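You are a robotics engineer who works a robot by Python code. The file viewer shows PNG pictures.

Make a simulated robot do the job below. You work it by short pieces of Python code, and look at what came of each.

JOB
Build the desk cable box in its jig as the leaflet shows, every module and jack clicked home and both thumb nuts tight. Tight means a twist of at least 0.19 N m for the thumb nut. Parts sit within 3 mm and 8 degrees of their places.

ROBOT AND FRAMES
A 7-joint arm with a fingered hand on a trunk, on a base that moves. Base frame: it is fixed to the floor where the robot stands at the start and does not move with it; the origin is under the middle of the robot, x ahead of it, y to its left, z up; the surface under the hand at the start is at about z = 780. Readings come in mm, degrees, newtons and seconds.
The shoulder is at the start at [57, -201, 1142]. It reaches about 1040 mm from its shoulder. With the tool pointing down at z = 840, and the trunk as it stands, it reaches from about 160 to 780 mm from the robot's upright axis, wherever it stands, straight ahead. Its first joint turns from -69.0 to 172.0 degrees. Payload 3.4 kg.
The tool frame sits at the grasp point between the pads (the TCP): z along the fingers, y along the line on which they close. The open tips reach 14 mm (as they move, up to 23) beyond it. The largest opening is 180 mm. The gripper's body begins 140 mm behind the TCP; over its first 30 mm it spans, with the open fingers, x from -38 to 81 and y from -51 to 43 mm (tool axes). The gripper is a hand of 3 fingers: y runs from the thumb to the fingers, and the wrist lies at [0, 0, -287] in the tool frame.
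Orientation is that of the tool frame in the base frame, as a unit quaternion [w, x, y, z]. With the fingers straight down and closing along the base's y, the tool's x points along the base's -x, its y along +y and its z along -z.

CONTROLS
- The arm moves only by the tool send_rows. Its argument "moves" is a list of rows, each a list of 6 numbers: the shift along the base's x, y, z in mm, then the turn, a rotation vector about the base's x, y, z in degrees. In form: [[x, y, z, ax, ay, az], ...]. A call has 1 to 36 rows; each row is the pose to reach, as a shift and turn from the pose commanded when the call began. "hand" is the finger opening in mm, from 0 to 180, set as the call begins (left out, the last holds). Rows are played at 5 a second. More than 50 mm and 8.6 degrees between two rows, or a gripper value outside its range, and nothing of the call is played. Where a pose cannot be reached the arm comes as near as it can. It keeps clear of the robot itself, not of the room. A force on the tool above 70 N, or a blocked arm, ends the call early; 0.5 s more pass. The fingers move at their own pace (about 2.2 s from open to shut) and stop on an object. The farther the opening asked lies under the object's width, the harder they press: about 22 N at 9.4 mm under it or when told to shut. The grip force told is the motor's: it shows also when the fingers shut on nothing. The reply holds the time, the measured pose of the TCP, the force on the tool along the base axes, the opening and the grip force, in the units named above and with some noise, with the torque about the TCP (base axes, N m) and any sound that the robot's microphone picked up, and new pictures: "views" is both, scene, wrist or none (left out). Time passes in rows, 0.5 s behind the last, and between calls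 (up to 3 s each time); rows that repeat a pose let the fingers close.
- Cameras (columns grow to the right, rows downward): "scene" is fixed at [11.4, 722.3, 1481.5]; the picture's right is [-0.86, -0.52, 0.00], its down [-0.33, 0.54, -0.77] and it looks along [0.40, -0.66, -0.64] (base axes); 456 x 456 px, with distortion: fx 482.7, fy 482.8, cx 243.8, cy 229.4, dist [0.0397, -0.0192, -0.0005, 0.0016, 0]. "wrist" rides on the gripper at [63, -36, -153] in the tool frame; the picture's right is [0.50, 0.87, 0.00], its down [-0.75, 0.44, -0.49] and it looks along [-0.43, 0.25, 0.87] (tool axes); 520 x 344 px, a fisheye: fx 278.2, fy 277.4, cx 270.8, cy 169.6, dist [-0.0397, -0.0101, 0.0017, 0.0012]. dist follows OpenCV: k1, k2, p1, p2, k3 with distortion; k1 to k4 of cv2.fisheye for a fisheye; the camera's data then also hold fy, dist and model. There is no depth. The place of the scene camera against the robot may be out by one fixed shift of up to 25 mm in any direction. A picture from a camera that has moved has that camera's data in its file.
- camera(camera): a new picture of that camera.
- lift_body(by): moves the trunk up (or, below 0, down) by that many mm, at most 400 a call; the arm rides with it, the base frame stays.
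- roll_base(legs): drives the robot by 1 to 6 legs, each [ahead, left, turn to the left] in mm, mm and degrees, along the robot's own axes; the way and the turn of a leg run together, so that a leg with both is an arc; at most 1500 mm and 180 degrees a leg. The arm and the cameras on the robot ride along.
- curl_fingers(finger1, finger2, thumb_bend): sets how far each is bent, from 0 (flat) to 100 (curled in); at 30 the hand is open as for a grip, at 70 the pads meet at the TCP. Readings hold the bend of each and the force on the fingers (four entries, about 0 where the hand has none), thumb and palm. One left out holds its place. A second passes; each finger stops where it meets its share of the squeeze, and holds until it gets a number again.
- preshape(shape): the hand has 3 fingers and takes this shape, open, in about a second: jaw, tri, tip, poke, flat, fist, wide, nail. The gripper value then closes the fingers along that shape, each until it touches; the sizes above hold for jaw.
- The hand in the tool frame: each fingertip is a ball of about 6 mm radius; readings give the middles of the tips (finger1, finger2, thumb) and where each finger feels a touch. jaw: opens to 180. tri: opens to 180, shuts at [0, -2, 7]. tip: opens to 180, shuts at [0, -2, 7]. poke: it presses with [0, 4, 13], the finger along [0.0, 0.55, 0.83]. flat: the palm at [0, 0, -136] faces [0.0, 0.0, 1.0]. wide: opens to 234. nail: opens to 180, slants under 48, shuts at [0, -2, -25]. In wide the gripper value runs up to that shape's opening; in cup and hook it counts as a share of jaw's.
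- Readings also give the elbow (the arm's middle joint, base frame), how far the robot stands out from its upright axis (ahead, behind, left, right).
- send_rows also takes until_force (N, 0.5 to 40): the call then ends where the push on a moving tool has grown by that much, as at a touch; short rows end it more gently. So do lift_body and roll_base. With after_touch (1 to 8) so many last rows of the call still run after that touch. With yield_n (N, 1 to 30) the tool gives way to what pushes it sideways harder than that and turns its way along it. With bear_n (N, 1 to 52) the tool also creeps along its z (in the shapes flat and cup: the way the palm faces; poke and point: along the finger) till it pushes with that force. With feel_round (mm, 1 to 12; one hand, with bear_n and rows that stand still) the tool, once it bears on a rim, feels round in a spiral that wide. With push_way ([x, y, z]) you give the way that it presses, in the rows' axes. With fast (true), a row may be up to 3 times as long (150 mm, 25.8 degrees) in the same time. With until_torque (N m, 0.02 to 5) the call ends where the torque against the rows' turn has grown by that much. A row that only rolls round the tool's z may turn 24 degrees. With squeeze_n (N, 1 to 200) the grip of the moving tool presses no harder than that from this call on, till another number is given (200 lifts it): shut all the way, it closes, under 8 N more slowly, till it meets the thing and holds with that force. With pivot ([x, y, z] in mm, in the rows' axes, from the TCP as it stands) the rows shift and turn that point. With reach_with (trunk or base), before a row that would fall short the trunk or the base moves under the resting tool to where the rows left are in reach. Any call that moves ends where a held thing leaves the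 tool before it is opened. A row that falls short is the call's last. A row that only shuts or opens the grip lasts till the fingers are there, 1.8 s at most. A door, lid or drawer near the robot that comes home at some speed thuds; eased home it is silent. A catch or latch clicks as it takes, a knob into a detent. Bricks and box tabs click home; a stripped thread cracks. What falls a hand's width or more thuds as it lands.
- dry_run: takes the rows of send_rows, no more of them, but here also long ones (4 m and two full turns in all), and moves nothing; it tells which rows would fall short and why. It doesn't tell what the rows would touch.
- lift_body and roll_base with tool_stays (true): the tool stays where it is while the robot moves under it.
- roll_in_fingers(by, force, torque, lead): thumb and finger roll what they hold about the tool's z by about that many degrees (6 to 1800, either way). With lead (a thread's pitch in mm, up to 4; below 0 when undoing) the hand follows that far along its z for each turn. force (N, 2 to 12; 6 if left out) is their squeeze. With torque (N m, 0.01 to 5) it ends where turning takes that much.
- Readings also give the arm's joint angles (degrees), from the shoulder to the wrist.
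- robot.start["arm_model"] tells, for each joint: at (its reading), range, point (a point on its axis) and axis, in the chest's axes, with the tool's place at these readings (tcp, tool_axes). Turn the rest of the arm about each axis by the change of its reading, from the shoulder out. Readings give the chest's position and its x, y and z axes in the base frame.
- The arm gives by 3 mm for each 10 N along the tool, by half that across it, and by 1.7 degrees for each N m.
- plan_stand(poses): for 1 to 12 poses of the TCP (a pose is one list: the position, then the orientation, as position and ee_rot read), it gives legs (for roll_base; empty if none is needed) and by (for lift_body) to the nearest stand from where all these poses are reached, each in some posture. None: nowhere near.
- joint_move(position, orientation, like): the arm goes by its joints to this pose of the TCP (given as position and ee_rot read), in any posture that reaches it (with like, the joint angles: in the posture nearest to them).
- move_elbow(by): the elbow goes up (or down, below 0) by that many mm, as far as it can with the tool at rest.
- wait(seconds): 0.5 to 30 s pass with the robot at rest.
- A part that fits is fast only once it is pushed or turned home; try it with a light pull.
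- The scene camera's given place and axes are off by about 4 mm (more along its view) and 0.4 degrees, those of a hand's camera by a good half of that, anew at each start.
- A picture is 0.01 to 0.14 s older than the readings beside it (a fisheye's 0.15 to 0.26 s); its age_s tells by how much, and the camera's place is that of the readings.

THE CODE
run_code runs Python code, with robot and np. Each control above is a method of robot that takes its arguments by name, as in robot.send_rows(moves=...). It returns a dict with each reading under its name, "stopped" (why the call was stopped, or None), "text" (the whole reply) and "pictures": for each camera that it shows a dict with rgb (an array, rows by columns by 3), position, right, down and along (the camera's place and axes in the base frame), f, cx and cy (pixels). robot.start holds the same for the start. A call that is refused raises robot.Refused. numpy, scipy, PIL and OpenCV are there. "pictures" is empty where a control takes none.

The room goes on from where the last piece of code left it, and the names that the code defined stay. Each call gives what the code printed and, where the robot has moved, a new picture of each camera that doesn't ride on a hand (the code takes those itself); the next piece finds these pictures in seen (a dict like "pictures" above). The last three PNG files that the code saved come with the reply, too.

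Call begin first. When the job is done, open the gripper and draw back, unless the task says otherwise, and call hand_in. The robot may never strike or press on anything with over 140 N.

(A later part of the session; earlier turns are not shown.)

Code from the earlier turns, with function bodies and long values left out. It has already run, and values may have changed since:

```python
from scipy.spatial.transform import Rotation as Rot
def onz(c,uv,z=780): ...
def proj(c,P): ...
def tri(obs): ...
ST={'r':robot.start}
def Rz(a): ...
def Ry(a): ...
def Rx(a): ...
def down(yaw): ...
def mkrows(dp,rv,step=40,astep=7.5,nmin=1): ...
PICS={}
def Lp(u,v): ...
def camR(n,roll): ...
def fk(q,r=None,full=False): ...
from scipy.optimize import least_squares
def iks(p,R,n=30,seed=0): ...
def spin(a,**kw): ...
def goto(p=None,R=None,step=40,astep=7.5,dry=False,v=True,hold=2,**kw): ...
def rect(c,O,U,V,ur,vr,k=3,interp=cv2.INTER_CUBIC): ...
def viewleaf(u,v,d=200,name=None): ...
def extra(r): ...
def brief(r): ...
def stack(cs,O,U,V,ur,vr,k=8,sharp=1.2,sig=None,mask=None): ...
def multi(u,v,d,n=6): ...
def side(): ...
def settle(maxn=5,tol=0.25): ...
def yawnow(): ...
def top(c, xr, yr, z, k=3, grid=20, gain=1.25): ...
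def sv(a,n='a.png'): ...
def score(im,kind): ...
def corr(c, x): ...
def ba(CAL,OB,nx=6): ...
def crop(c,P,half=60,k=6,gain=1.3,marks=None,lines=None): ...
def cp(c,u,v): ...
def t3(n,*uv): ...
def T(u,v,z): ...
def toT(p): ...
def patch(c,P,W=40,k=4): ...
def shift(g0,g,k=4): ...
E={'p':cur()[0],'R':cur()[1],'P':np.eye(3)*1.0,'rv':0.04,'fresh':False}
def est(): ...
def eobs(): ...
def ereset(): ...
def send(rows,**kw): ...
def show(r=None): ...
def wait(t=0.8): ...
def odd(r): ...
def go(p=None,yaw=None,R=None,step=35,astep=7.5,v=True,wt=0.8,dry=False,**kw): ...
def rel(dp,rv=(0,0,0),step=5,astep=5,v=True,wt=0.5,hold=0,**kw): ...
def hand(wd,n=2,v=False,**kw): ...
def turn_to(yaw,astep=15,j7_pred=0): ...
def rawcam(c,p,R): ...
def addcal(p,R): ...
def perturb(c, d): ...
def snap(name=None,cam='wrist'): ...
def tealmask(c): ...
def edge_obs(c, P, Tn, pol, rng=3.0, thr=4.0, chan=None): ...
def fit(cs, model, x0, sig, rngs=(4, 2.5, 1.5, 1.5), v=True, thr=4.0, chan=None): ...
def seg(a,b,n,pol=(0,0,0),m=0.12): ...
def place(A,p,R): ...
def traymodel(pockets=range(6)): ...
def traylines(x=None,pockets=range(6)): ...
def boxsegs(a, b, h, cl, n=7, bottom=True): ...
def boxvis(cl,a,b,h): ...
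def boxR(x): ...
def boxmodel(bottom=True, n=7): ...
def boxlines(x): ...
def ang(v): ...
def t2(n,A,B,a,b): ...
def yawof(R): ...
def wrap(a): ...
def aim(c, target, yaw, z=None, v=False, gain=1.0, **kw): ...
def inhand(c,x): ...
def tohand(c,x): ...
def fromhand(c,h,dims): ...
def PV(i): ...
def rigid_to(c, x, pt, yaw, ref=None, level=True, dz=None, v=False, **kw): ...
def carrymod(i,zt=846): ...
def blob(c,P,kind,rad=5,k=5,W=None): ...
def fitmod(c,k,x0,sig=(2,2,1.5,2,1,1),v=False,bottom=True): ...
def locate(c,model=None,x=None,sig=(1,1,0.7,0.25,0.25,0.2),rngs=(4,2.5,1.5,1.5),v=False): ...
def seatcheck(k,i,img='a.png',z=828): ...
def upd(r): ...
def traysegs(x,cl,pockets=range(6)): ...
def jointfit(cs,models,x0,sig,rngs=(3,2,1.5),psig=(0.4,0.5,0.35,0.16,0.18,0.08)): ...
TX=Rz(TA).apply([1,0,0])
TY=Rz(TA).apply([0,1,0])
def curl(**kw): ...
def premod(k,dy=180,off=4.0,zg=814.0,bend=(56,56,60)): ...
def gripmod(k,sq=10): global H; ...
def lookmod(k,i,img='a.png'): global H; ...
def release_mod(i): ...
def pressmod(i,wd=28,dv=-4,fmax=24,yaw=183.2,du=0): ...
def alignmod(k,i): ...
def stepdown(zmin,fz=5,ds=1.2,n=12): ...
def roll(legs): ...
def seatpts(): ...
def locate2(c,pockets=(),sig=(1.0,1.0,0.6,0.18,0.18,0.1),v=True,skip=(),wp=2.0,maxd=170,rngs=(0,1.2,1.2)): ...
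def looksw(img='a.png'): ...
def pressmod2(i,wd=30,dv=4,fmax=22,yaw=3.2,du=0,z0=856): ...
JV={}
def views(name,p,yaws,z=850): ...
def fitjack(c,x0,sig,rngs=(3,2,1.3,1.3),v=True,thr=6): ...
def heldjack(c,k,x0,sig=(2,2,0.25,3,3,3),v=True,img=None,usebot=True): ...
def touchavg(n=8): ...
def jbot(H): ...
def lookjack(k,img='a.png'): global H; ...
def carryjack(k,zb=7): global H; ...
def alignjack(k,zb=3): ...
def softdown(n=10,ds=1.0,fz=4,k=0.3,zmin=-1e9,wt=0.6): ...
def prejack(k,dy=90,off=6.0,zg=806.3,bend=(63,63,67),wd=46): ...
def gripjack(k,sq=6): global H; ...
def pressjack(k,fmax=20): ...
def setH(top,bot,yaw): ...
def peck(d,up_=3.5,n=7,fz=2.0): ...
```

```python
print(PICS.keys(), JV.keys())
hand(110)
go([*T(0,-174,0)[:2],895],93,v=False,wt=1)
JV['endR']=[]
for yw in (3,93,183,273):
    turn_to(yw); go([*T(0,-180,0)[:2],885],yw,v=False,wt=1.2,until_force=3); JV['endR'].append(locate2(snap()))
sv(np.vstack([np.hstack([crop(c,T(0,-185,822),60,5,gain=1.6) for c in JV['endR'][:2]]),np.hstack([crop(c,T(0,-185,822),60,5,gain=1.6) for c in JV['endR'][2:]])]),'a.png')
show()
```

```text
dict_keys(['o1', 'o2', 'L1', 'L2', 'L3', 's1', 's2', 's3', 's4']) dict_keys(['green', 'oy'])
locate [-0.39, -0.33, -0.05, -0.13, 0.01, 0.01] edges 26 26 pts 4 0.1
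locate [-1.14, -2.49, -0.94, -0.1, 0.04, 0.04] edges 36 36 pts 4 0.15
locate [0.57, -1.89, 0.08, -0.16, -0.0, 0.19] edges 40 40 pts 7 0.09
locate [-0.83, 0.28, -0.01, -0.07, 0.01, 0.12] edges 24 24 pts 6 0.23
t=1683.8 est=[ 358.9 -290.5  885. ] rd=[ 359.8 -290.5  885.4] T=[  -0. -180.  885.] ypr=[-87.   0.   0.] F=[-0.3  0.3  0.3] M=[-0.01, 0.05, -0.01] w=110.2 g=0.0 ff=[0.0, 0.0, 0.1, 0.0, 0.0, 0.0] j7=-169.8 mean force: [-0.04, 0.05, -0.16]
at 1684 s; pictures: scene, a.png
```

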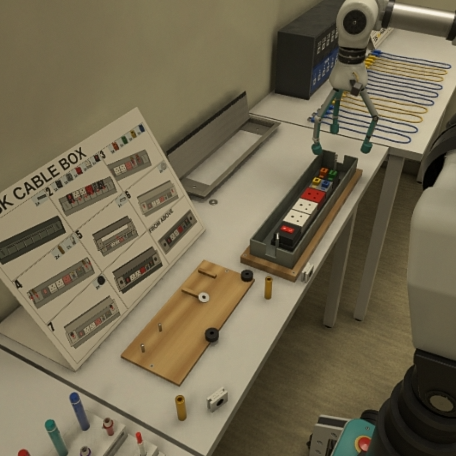

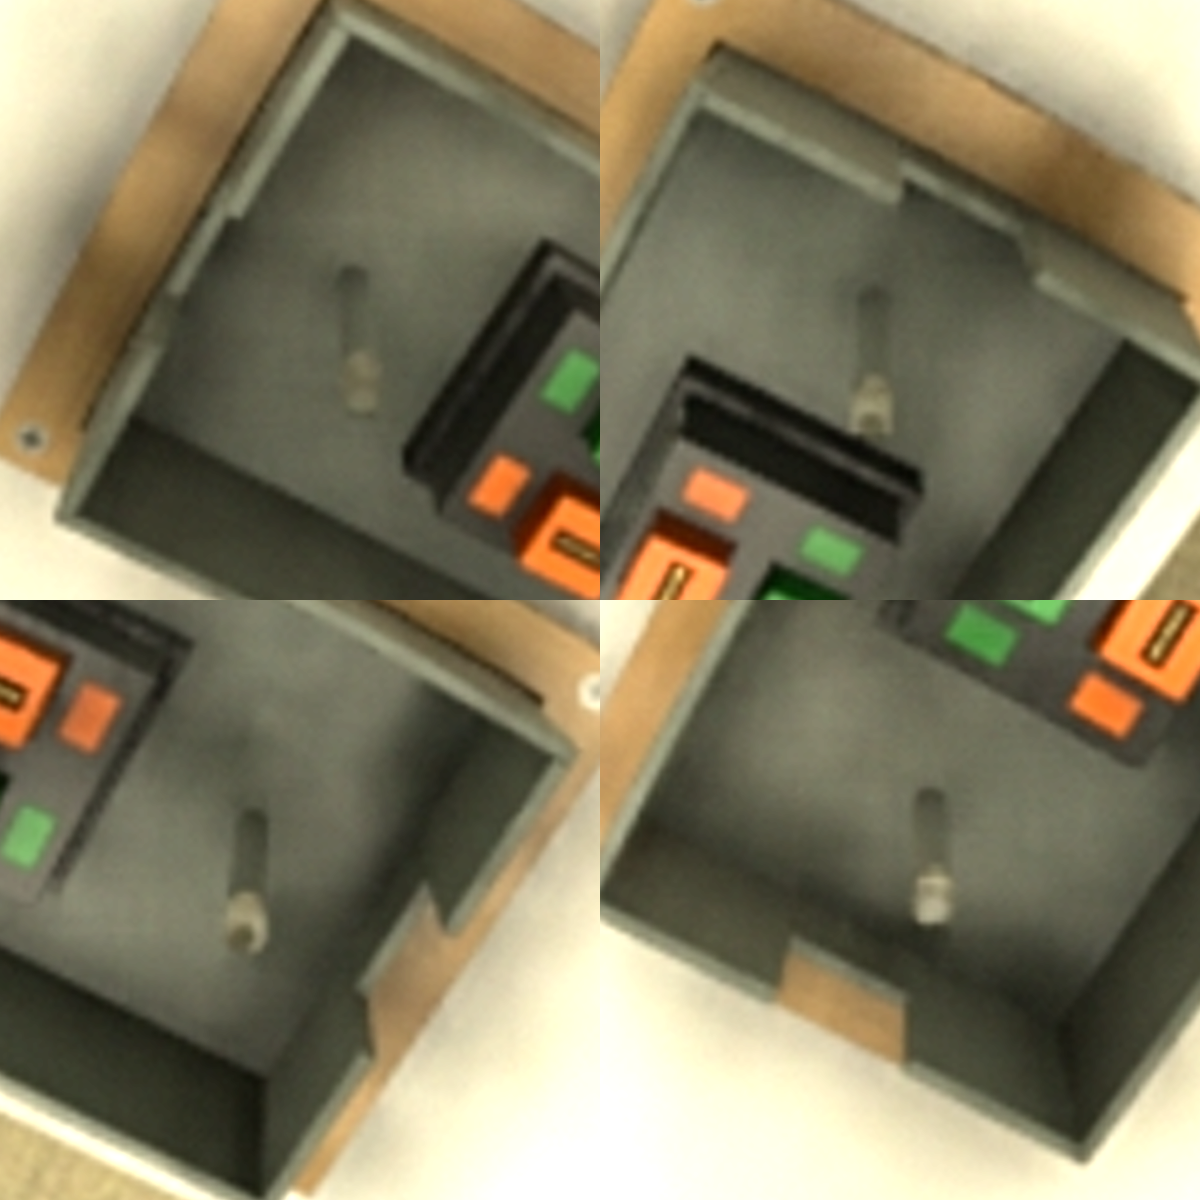

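```python
cs=JV['endR']
def q4(cs,pts,S=600):
    return [cp(c,u%S,v%S) for c,(u,v) in zip(cs,pts) if u is not None]
p,res=tri(q4(cs,[(360,400),(874,424),(243,938),(934,910)])); print('stud top',p,toT(p),res)
p,res=tri(q4(cs,[(352,277),(873,300),(252,820),(930,800)])); print('stud base',p,toT(p),res)
def circ(P,r,n=24,R=None):
    a=np.linspace(0,2*np.pi,n+1); v=np.stack([np.cos(a),np.sin(a),0*a],1)*r
    return np.array(P,float)+(v if R is None else R.apply(v))
def notchl(s):
    return [[T(u,s*vv,z) for u,z in ((-45,839),(-12,839),(-12,814.5),(12,814.5),(12,839),(45,839))] for vv in (202.85,205.35)]
L=notchl(-1)+[circ(T(0,-174,z),3) for z in (790,852.5)]
sv(np.vstack([np.hstack([crop(c,T(0,-190,822),40,8,gain=1.6,lines=L) for c in cs[:2]]),np.hstack([crop(c,T(0,-190,822),40,8,gain=1.6,lines=L) for c in cs[2:]])]),'a.png')
# left end
turn_to(183); go([*T(0,180,0)[:2],900],183,v=False)
JV['endL']=[]
for yw in (183,273,93,3):
    turn_to(yw); go([*T(0,180,0)[:2],885],yw,v=False,wt=1.2,until_force=3); JV['endL'].append(locate2(snap()))
cs=JV['endL'];L=notchl(1)+[circ(T(0,174,z),3) for z in (790,852.5)]
sv(np.vstack([np.hstack([crop(c,T(0,190,822),40,8,gain=1.6,lines=L) for c in cs[:2]]),np.hstack([crop(c,T(0,190,822),40,8,gain=1.6,lines=L) for c in cs[2:]])]),'b.png')
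sv(np.vstack([np.hstack([crop(c,[262,79,800],40,8,gain=1.0) for c in cs[:2]]),np.hstack([crop(c,[262,79,800],40,8,gain=1.0) for c in cs[2:]])]),'c.png')
show()
```

```text
stud top [ 358.5 -285.1  852.6] [  -0.1 -174.6  852.6] [0.  0.4 0.1 0.2]
stud base [ 358.7 -284.9  789.5] [   0.1 -174.3  789.5] [0.2 0.4 0.4 0.3]
locate [-0.86, -0.81, -0.06, 0.14, 0.02, 0.06] edges 24 22 pts 3 0.06
locate [-0.46, -0.68, -3.7, 0.02, 0.02, -0.36] edges 30 24 pts 1 0.05
locate [-1.28, 0.4, 0.77, 0.07, 0.02, 0.06] edges 24 24 pts 1 0.03
locate [-2.52, 0.21, -0.12, 0.07, -0.01, 0.08] edges 40 40 pts 7 0.06
t=1708.2 est=[339.1  68.9 885. ] rd=[338.1  68.3 885.1] T=[  0. 180. 885.] ypr=[3. 0. 0.] F=[-0.4  0.8 -0.5] M=[0.03, 0.0, 0.02] w=110.2 g=0.1 ff=[0.0, 0.0, 0.0, 0.0, 0.1, 0.1] j7=167.0 mean force: [-0.06, 0.05, 0.04]
at 1708 s; pictures: scene, a.png, b.png, c.png
```

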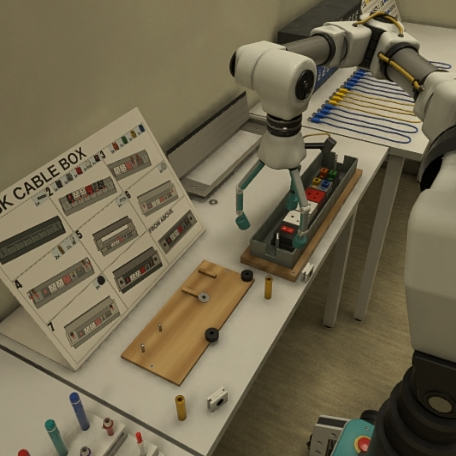

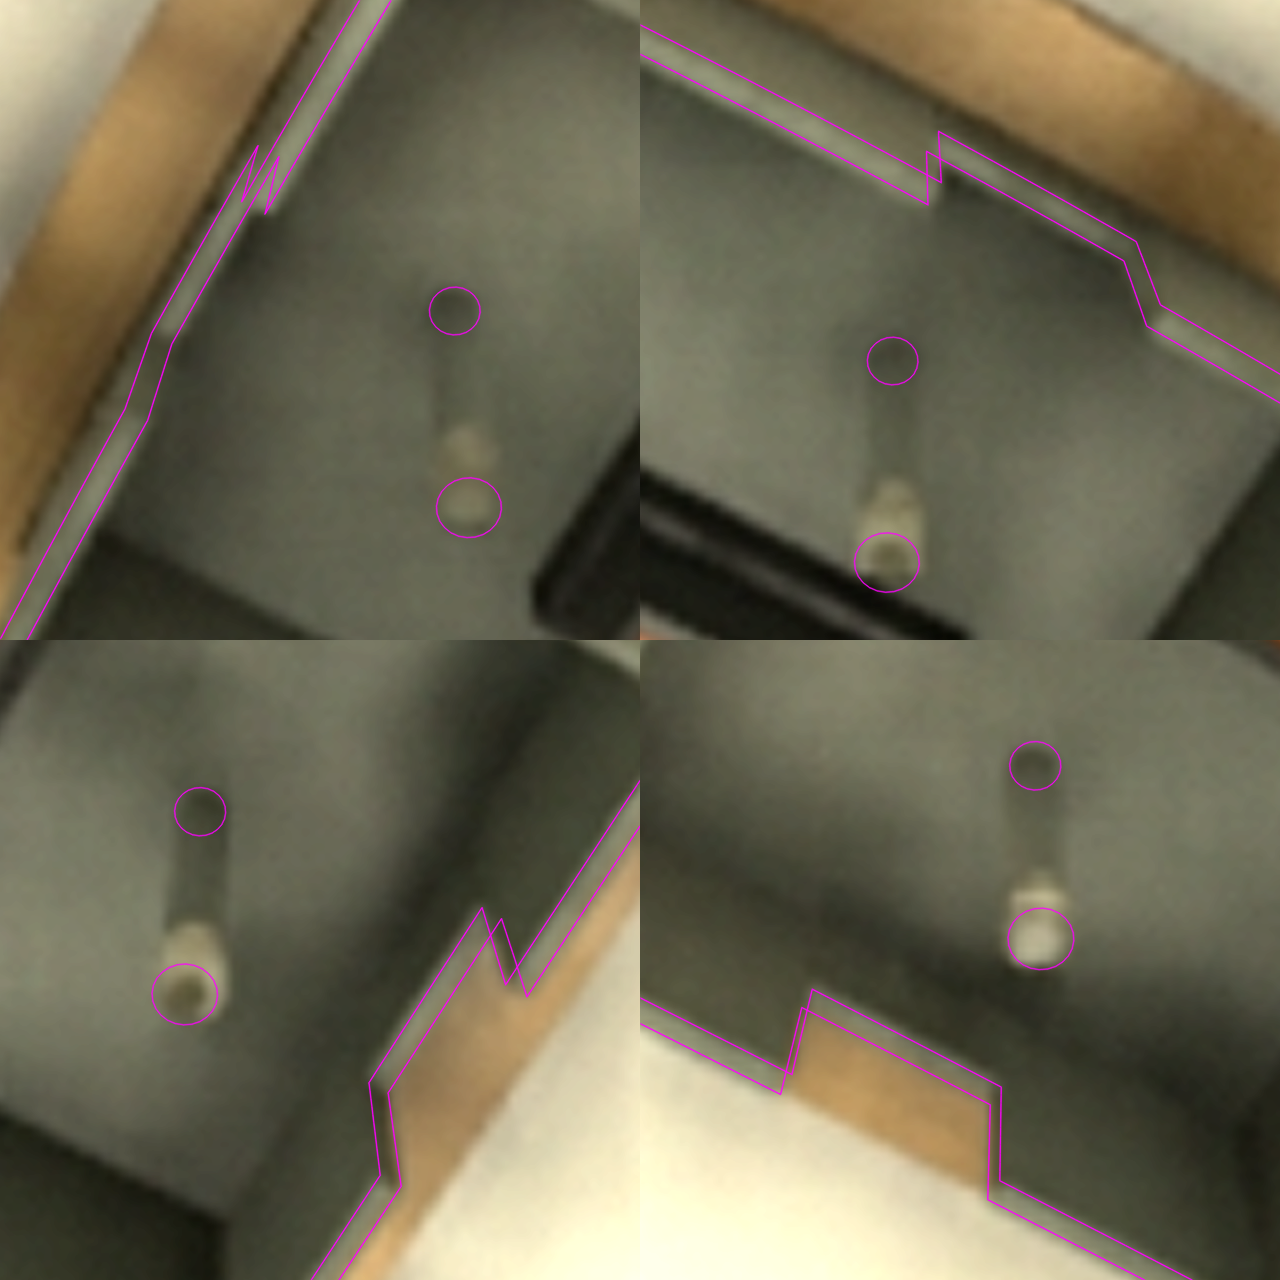

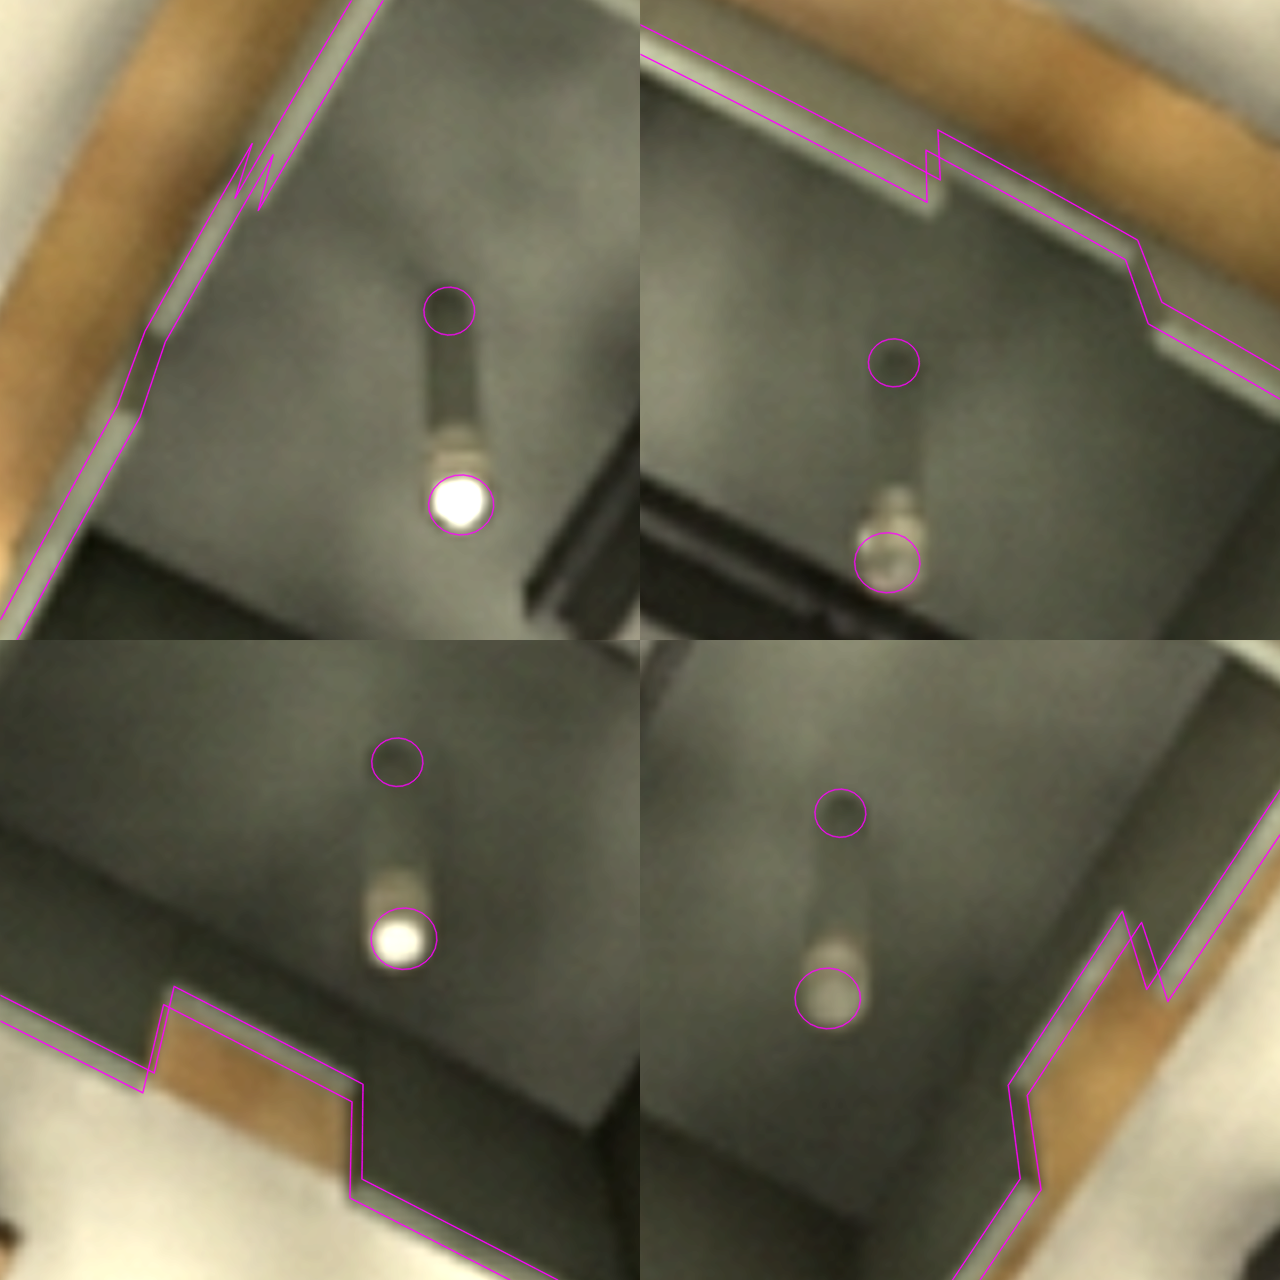

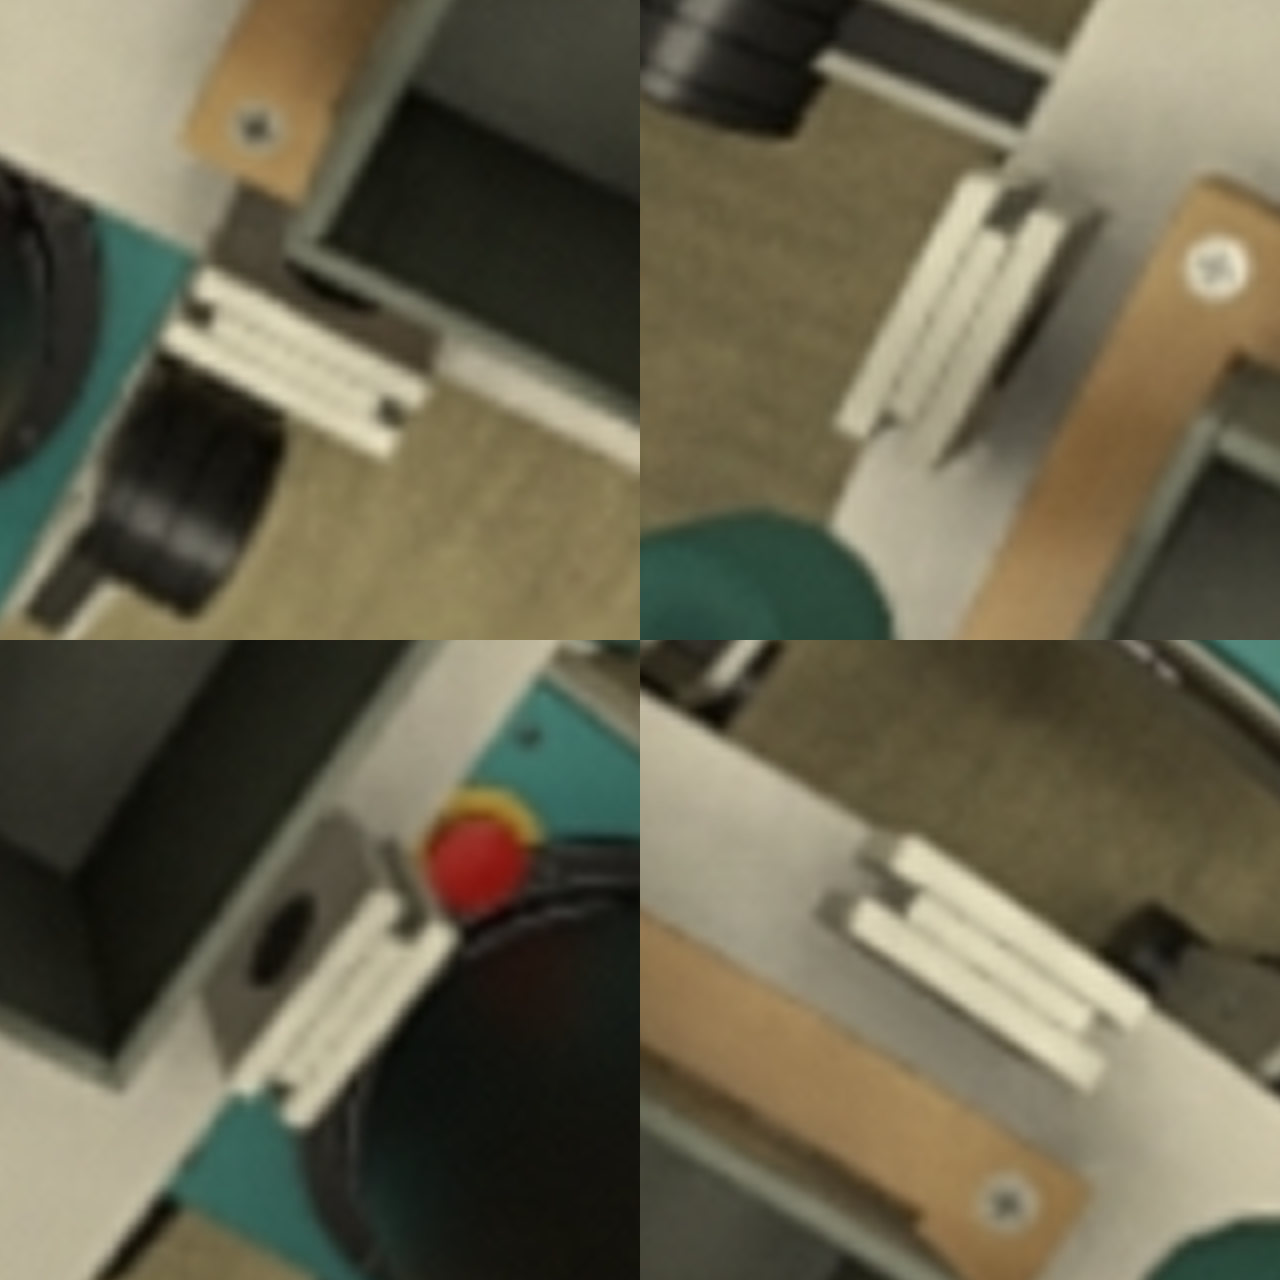

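```python
STUD={'L':(0,174.3),'R':(0,-174.4)}
hand(60)
turn_to(93)
SP1=np.array([302.3,165.3,824.])
views('sp1',SP1,(93,183,273),z=862)
cs=JV['sp1']
L=[circ(SP1,6.2),circ(SP1,3.5),circ([*SP1[:2],781.5],6.2)]
sv(np.vstack([np.hstack([crop(c,SP1-[0,0,18],26,9,gain=1.2) for c in cs]),np.hstack([crop(c,SP1-[0,0,18],26,9,gain=1.2,lines=L) for c in cs])]),'a.png')
show()
```

```text
t=1728.5 est=[302.1 165.3 889.8] rd=[300.1 165.  887.8] T=[-31.6 278.3 889.8] ypr=[-87.   0.  -0.] F=[-0.2  0.  -0.3] M=[0.0, -0.03, 0.02] w=60.8 g=0.0 ff=[0.0, 0.1, 0.1, 0.0, 0.0, 0.1] j7=-85.0 mean force: [-0.31, -0.08, -0.23]
at 1729 s; pictures: scene, a.png
```

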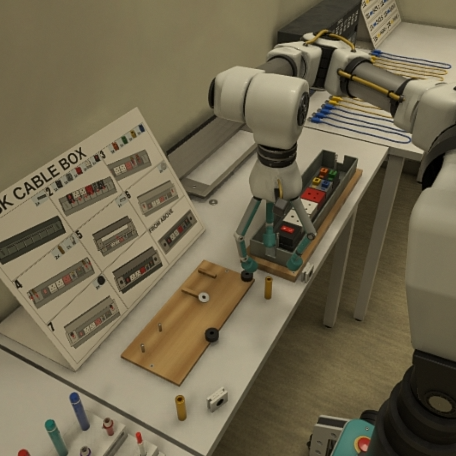

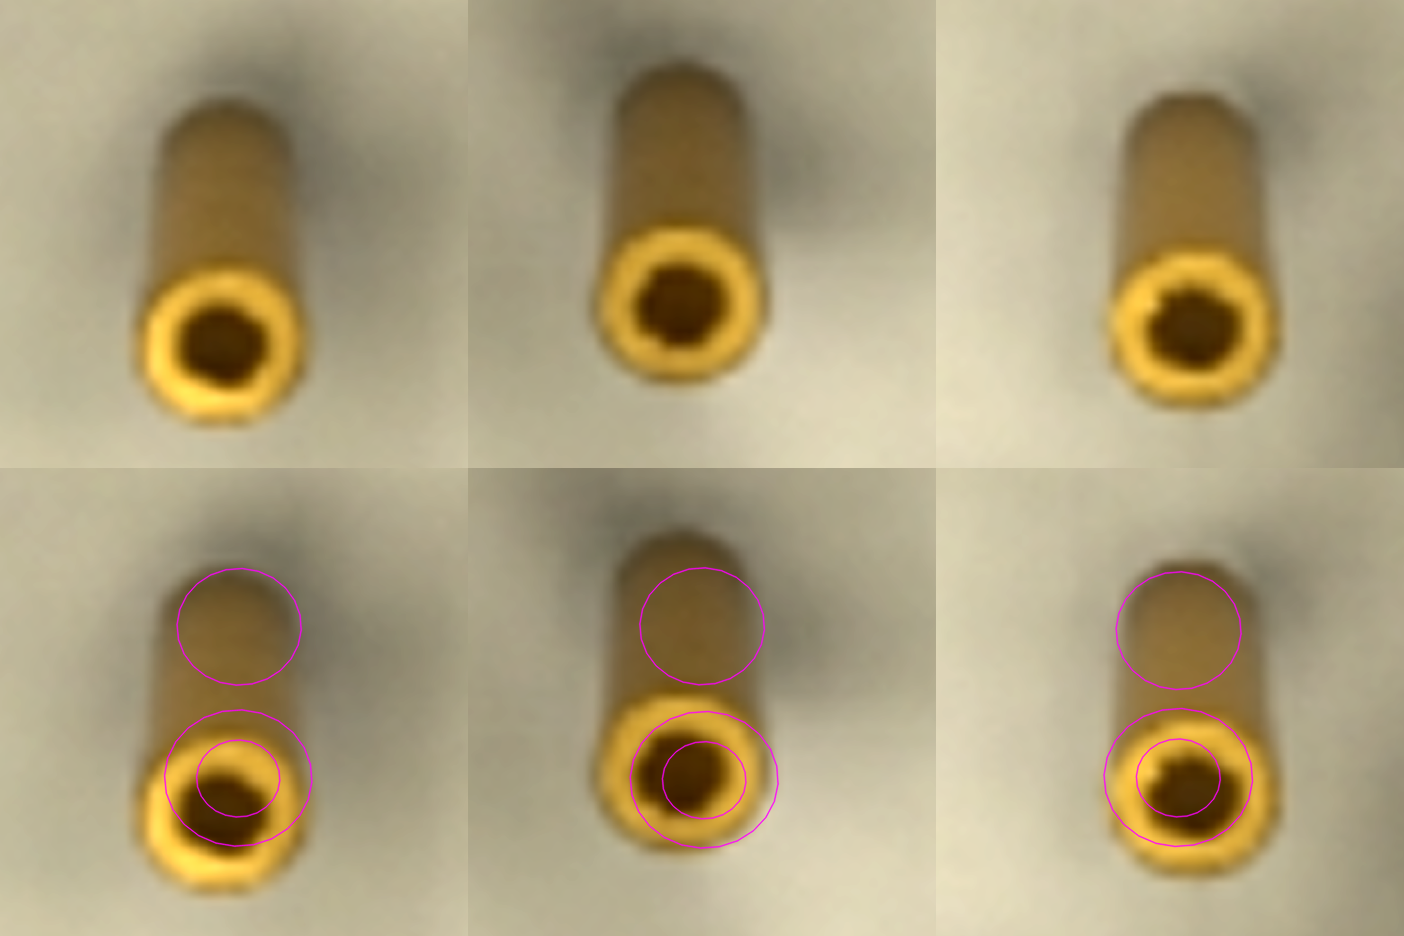

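```python
def cylR(x): return Rot.from_rotvec([x[3],x[4],0],degrees=True)
def cylpts(c,x,parts,n=24):
    # x: top centre xyz, tilt x,y, ro, ri, h
    R=cylR(x); cl=R.inv().apply(c['position']-x[:3]); a0=np.arctan2(cl[1],cl[0]); out={}
    def ring(r,z,a):
        d=np.stack([np.cos(a),np.sin(a),0*a],1); t=np.stack([-np.sin(a),np.cos(a),0*a],1)
        return x[:3]+R.apply(d*r+[0,0,z]),R.apply(t),R.apply(d)
    a=np.linspace(0,2*np.pi,n,endpoint=False)
    if 'o' in parts: out['o']=ring(x[5],0,a)
    if 'i' in parts: out['i']=ring(x[6],0,a)
    if 'b' in parts: out['b']=ring(x[5],-x[7],a0+np.linspace(-1.1,1.1,11))
    if 's' in parts:
        al=np.arccos(x[5]/np.hypot(*cl[:2])); P=[];D=[]
        for s in (-1,1):
            d=np.array([np.cos(a0+s*al),np.sin(a0+s*al),0])
            for f in np.linspace(0.3,0.95,7): P.append(d*x[5]-[0,0,f*x[7]]);D.append(d)
        out['s']=(x[:3]+R.apply(P),R.apply(np.tile([0,0,1.],(len(P),1))),R.apply(D))
    return out
def fitcyl(c,x0,sig,parts='oibs',rngs=(5,3,1.5,1.3),spec=None,tie=None,v=True,nomask=True):
    spec=spec or {'o':((0.6,0.2,-0.8),-1),'i':((0.5,0.5,0),1),'b':((0,0.3,0.7),1),'s':((0,0.3,0.7),1)}
    cc=dict(c)
    if nomask: cc['tm']=np.zeros(c['rgb'].shape[:2],np.uint8)
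    x=np.array(x0,float); x0=x.copy(); sig=np.array(sig,float); fr=sig>0
    def full(z):
        y=x0.copy(); y[fr]=z
        if tie is not None: y[7]=y[2]-tie
        return y
    for it,rg in enumerate(rngs):
        pp=[p for p in parts if it>0 or p in 'oi'] or parts
        M=cylpts(c,x,pp); ob={p:edge_obs(cc if p in 'oi' else c,M[p][0],M[p][1],M[p][2]*spec[p][1],rng=rg,thr=4,chan=spec[p][0]) for p in pp}
        def f(z):
            M=cylpts(c,full(z),pp); e=np.concatenate([np.sum((proj(c,M[p][0])-ob[p][0])*ob[p][1],1)[ob[p][2]] for p in pp]); s_=max(0.4,rg/3)
            return np.r_[0.6*(z-x0[fr])/sig[fr],np.sign(e)*s_*np.sqrt(np.log1p((e/s_)**2))]
        o=least_squares(f,x[fr]); x=full(o.x)
    if v: print('cyl',np.round(x,2).tolist(),{p:int(ob[p][2].sum()) for p in pp},'res',np.round(np.abs(o.fun[fr.sum():]).mean(),2))
    return x
def cyllines(x):
    R=cylR(x); return [circ(x[:3],x[5],R=R),circ(x[:3],x[6],R=R),circ(x[:3]+R.apply([0,0,-x[7]]),x[5],R=R)]
xs=[]
for c,(u,v_) in zip(cs,[(222,345),(680-468,304),(1194-936,328)]):
    p=onz(*cp(c,u,v_),z=827)
    xs.append(fitcyl(c,[*p,0,0,6.9,3.7,45.5],(5,5,5,0,0,1,1,0),tie=781.5))
sv(np.hstack([crop(c,SP1-[0,0,18],26,9,gain=1.2,lines=cyllines(x)) for c,x in zip(cs,xs)]),'a.png')
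```

```text
cyl [303.22, 166.29, 831.2, 0.0, 0.0, 6.63, 3.63, 49.7] {'o': 24, 'i': 24, 'b': 11, 's': 14} res 0.14
cyl [304.13, 168.74, 830.92, 0.0, 0.0, 6.64, 3.66, 49.42] {'o': 24, 'i': 24, 'b': 11, 's': 14} res 0.15
cyl [302.94, 166.58, 830.44, 0.0, 0.0, 6.68, 3.69, 48.94] {'o': 24, 'i': 24, 'b': 11, 's': 14} res 0.16
at 1729 s; pictures: a.png
```

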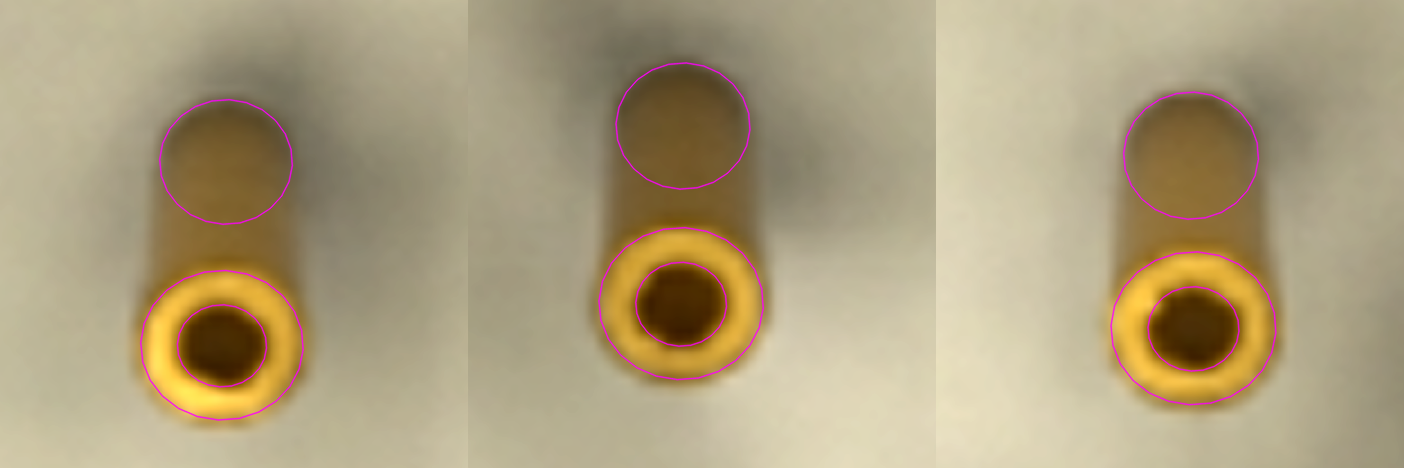

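```python
SPD=[6.7,3.65,49.3]
SP={'1':np.r_[303.4,167.0,830.8,0,0,SPD]}
def prespacer(k,yaw,dz=-5):
    x=SP[k]; hand(40,n=1); go([*x[:2],890],v=False); turn_to(yaw); go([*x[:2],856],yaw,v=False,until_force=3,step=10,wt=1.2)
    c=snap(); x=fitcyl(c,x,(4,4,0.05,0,0,0,0,0),rngs=(6,4,2,1.3)); SP[k]=x
    aim(c,x[:3],yaw,wt=0.5); rel([0,0,830.8+dz-E['p'][2]],step=3,until_force=2,wt=1.0,v=False)
    for j in range(3):
        c=snap(); x=fitcyl(c,SP[k],(4,4,0.05,0,0,0,0,0),rngs=(5,3,2,1.3)); SP[k]=x; d=x[:3]-c['pose'][0]; print('off',d)
        if np.hypot(*d[:2])<0.6: break
        aim(c,x[:3],yaw,wt=0.8,gain=0.8)
    hand(22,n=3); wait(0.6); print(ST['r']['fingertips'])
    c=snap(); x=fitcyl(c,SP[k],(2,2,0.05,0,0,0,0,0),rngs=(3,2,1.3)); SP[k]=x; print('off',x[:3]-c['pose'][0])
    sv(np.hstack([crop(c,x[:3]-[0,0,15],45,7),crop(c,x[:3]-[0,0,15],45,7,lines=cyllines(x))]),'a.png')
prespacer('1',123); show()
```

```text
cyl [302.52, 167.22, 830.8, 0.0, 0.0, 6.7, 3.65, 49.3] {'o': 24, 'i': 24, 'b': 11, 's': 14} res 0.19
cyl [303.57, 166.6, 830.8, 0.0, 0.0, 6.7, 3.65, 49.3] {'o': 24, 'i': 24, 'b': 11, 's': 14} res 0.16
off [-1.8  1.6  5.1]
cyl [303.21, 167.24, 830.8, 0.0, 0.0, 6.7, 3.65, 49.3] {'o': 24, 'i': 24, 'b': 9, 's': 14} res 0.17
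off [ 1.3 -0.   4.6]
cyl [302.85, 167.79, 830.79, 0.0, 0.0, 6.7, 3.65, 49.3] {'o': 24, 'i': 24, 'b': 10, 's': 14} res 0.19
off [-0.  -0.5  4.6]
[[15.0, 8.7, 7.4], [-15.3, 9.0, 7.2], [1.2, -17.1, 7.5]]
cyl [302.8, 167.87, 830.79, 0.0, 0.0, 6.7, 3.65, 49.3] {'o': 24, 'i': 24, 'b': 9, 's': 13} res 0.22
off [-0.1 -0.4  4.6]
t=1747.7 est=[302.8 167.4 825.6] rd=[302.  166.5 824.4] T=[-30.8 280.4 825.6] ypr=[122.9  -0.   -0. ] F=[0.9 0.4 0.4] M=[-0.02, 0.03, 0.0] w=21.0 g=0.1 ff=[0.1, 0.0, 0.0, 0.0, 0.0, 0.1] j7=64.7 mean force: [0.39, 0.06, -0.15]
at 1748 s; pictures: scene, a.png
```

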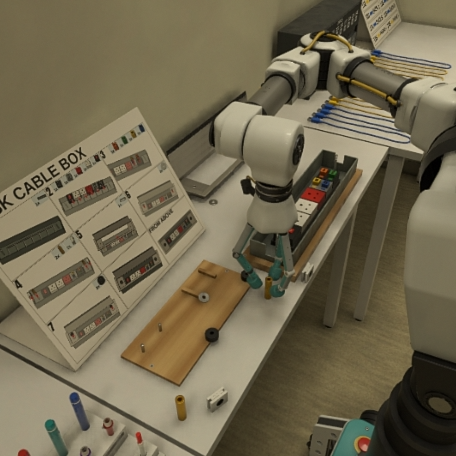

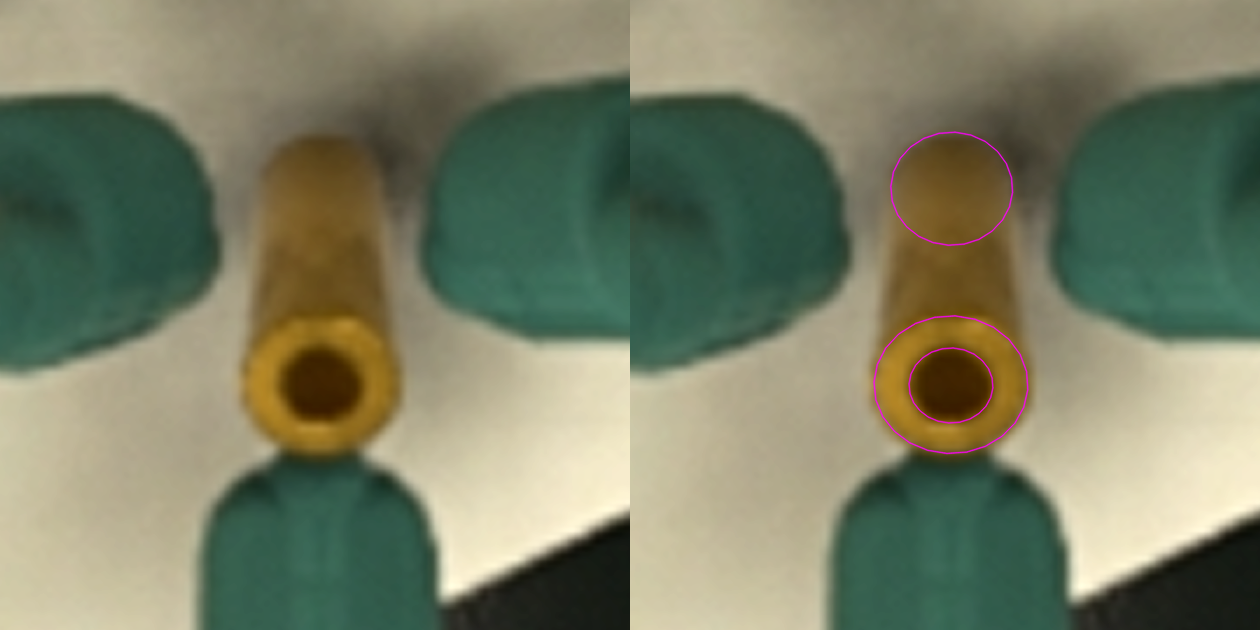

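```python
hand(0,n=5,squeeze_n=6); wait(0.8); show(); print(ST['r']['fingertips'])
c=snap(); x=fitcyl(c,SP['1'],(2,2,0.05,3,3,0,0,0),rngs=(3,2,1.3))
def cylhand(c,x):
    p,R=c['pose']; t=R.inv().apply(x[:3]-p); b=R.inv().apply(x[:3]+cylR(x).apply([0,0,-x[7]])-p); return t,b
print(cylhand(c,x))
sv(np.hstack([crop(c,x[:3]-[0,0,15],45,7),crop(c,x[:3]-[0,0,15],45,7,lines=cyllines(x))]),'a.png')
rel([0,0,20],step=4,wt=1.5)
c=snap(); x[2]+=20; x=fitcyl(c,x,(2,2,0.3,3,3,0,0,0),rngs=(3,2,1.3)); print(cylhand(c,x))
sv(np.hstack([crop(c,x[:3]-[0,0,15],45,7),crop(c,x[:3]-[0,0,15],45,7,lines=cyllines(x))]),'b.png')
```

```text
t=1750.3 est=[302.8 167.4 825.6] rd=[302.  166.5 824.3] T=[-30.8 280.4 825.6] ypr=[122.9  -0.   -0. ] F=[2.  0.2 0.2] M=[0.02, 0.0, 0.0] w=8.7 g=4.1 ff=[4.0, 4.0, 0.0, 0.0, 4.6, 0.0] j7=64.7 mean force: [0.03, -0.01, 0.21] | touch: [[5.3, 4.1, 6.6], [-7.5, 2.6, 7.2], [0.4, -6.1, 6.4]]
[[9.7, 6.9, 6.4], [-10.2, 6.0, 7.1], [-0.2, -9.7, 7.4]]
cyl [301.29, 168.27, 830.79, 0.29, -1.42, 6.7, 3.65, 49.3] {'o': 24, 'i': 24, 'b': 8, 's': 0} res 0.17
(array([-0.9,  1.3, -4.7]), array([-0.1,  0.2, 44.6]))
t=1753.3 est=[302.7 167.5 845.6] rd=[302.2 167.7 845.4] T=[-30.9 280.4 845.6] ypr=[122.9  -0.   -0. ] F=[-0.4 -0.3 -1.3] M=[0.0, 0.02, 0.01] w=9.1 g=4.3 ff=[3.9, 3.9, 0.1, 0.1, 4.5, 0.0] j7=64.6 mean force: [-0.17, 0.04, -0.69] | touch: [[4.5, 3.8, 6.7], [-7.0, 4.8, 7.0], [-0.4, -5.8, 7.4]]
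cyl [302.49, 166.54, 850.78, 0.55, -0.81, 6.7, 3.65, 49.3] {'o': 21, 'i': 24, 'b': 10, 's': 0} res 0.18
(array([-1.1,  1.5, -4.1]), array([-1. ,  0.7, 45.1]))
at 1753 s; pictures: scene, a.png, b.png
```

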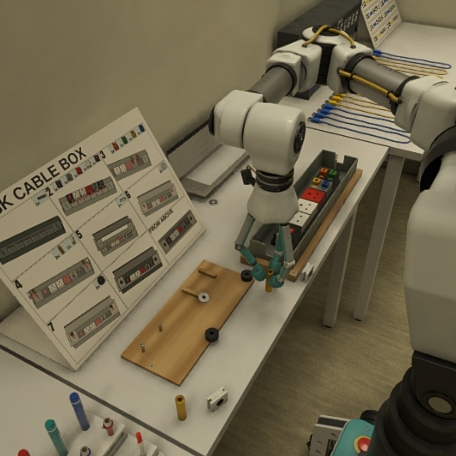

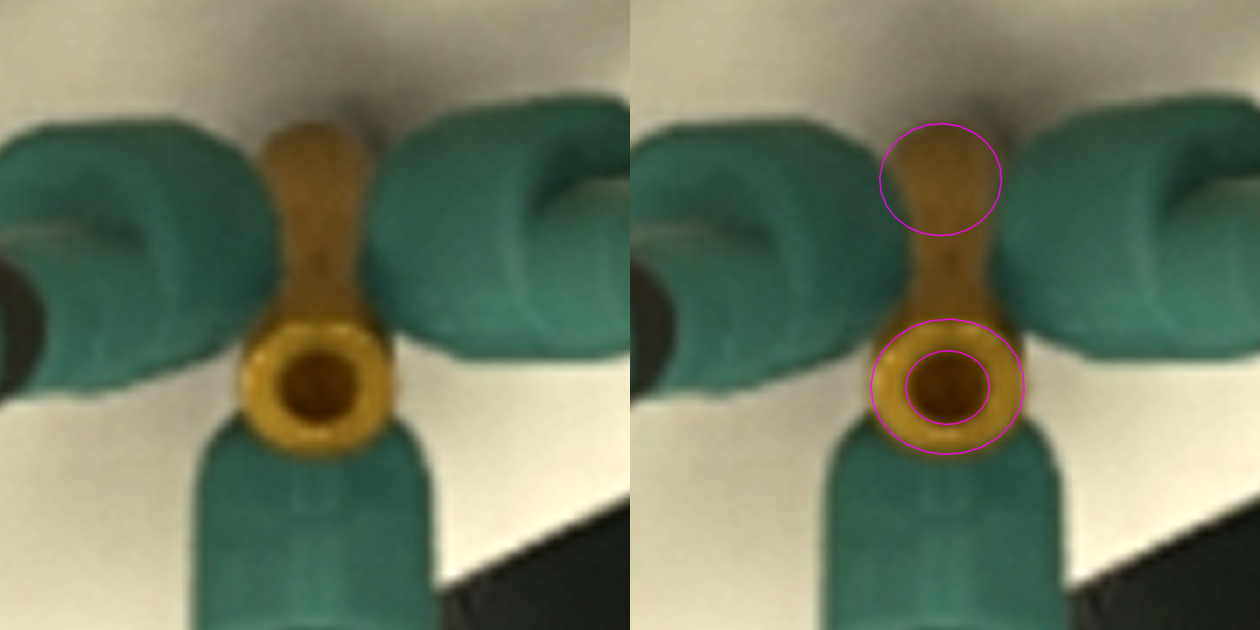

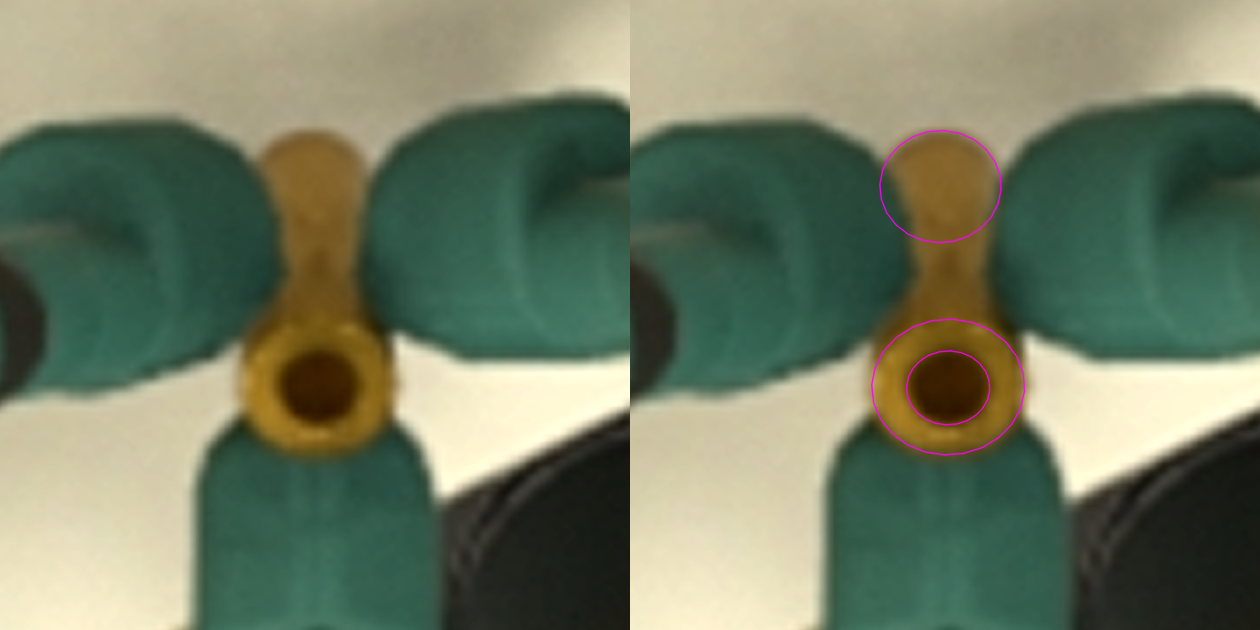

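```python
HS=cylhand(c,x)
def cylfrom(c,HS,dims):
    p,R=c['pose']; t=p+R.apply(HS[0]); b=p+R.apply(HS[1]); a=(t-b)/np.linalg.norm(t-b)
    return np.r_[t,np.degrees(-a[1]),np.degrees(a[0]),dims]
SPEC2={'o':((0.6,0.2,-0.8),-1),'i':((0.5,0.5,0),1),'b':((0.8,0,-0.8),-1),'s':((0.8,0,-0.8),-1)}
def lookspacer(side,img='a.png'):
    global HS
    c=locate2(snap()); x=fitcyl(c,cylfrom(c,HS,SPD),(1,1,0.05,1.5,1.5,0,0,0),parts='oib',rngs=(2,2,1.3),spec=SPEC2,v=False); HS=cylhand(c,x)
    bot=x[:3]+cylR(x).apply([0,0,-x[7]]); e=toT(bot)-[*STUD[side],852.5]
    print('hand',np.round(HS,1).tolist(),'bottom-stud',np.round(e,2).tolist(),'tilt',np.round(x[3:5],2).tolist())
    L=cyllines(x)+[circ(T(*STUD[side],z),3) for z in (789.5,852.5)]
    if img: sv(np.hstack([crop(c,bot,50,7,gain=1.6),crop(c,bot,50,7,lines=L,gain=1.6,marks=[p[0] for p in seatpts()])]),img)
    return c,x,e
go([*E['p'][:2],925],v=False,step=15)
p=T(*STUD['L'],852.5+22)-down(123).apply(HS[1]); go([*p[:2],925],123,v=False,step=25); go(p,123,until_force=2.5,step=5,wt=1.2)
c,x,e=lookspacer('L')
```

```text
t=1760.1 est=[340.6  62.7 919.6] rd=[340.5  61.8 919.6] T=[  1.1 173.7 919.6] ypr=[123.   0.  -0.] F=[ 0.4 -0.6 -1.4] M=[0.01, 0.0, 0.01] w=7.6 g=4.4 ff=[3.8, 4.0, 0.1, 0.0, 4.2, 0.0] j7=46.6 mean force: [0.04, 0.31, -0.31] | touch: [[6.7, 3.8, 8.4], [-7.3, 2.7, 6.7], [0.2, -5.0, 7.3]]
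locate [-0.55, -0.23, -0.08, 0.33, 0.02, 0.04] edges 32 32 pts 8 0.04
hand [[-0.5, 0.7, -4.1], [-1.7, 1.4, 45.1]] bottom-stud [-1.15, 0.04, 24.17] tilt [1.1, 1.31]
at 1760 s; pictures: scene, a.png
```

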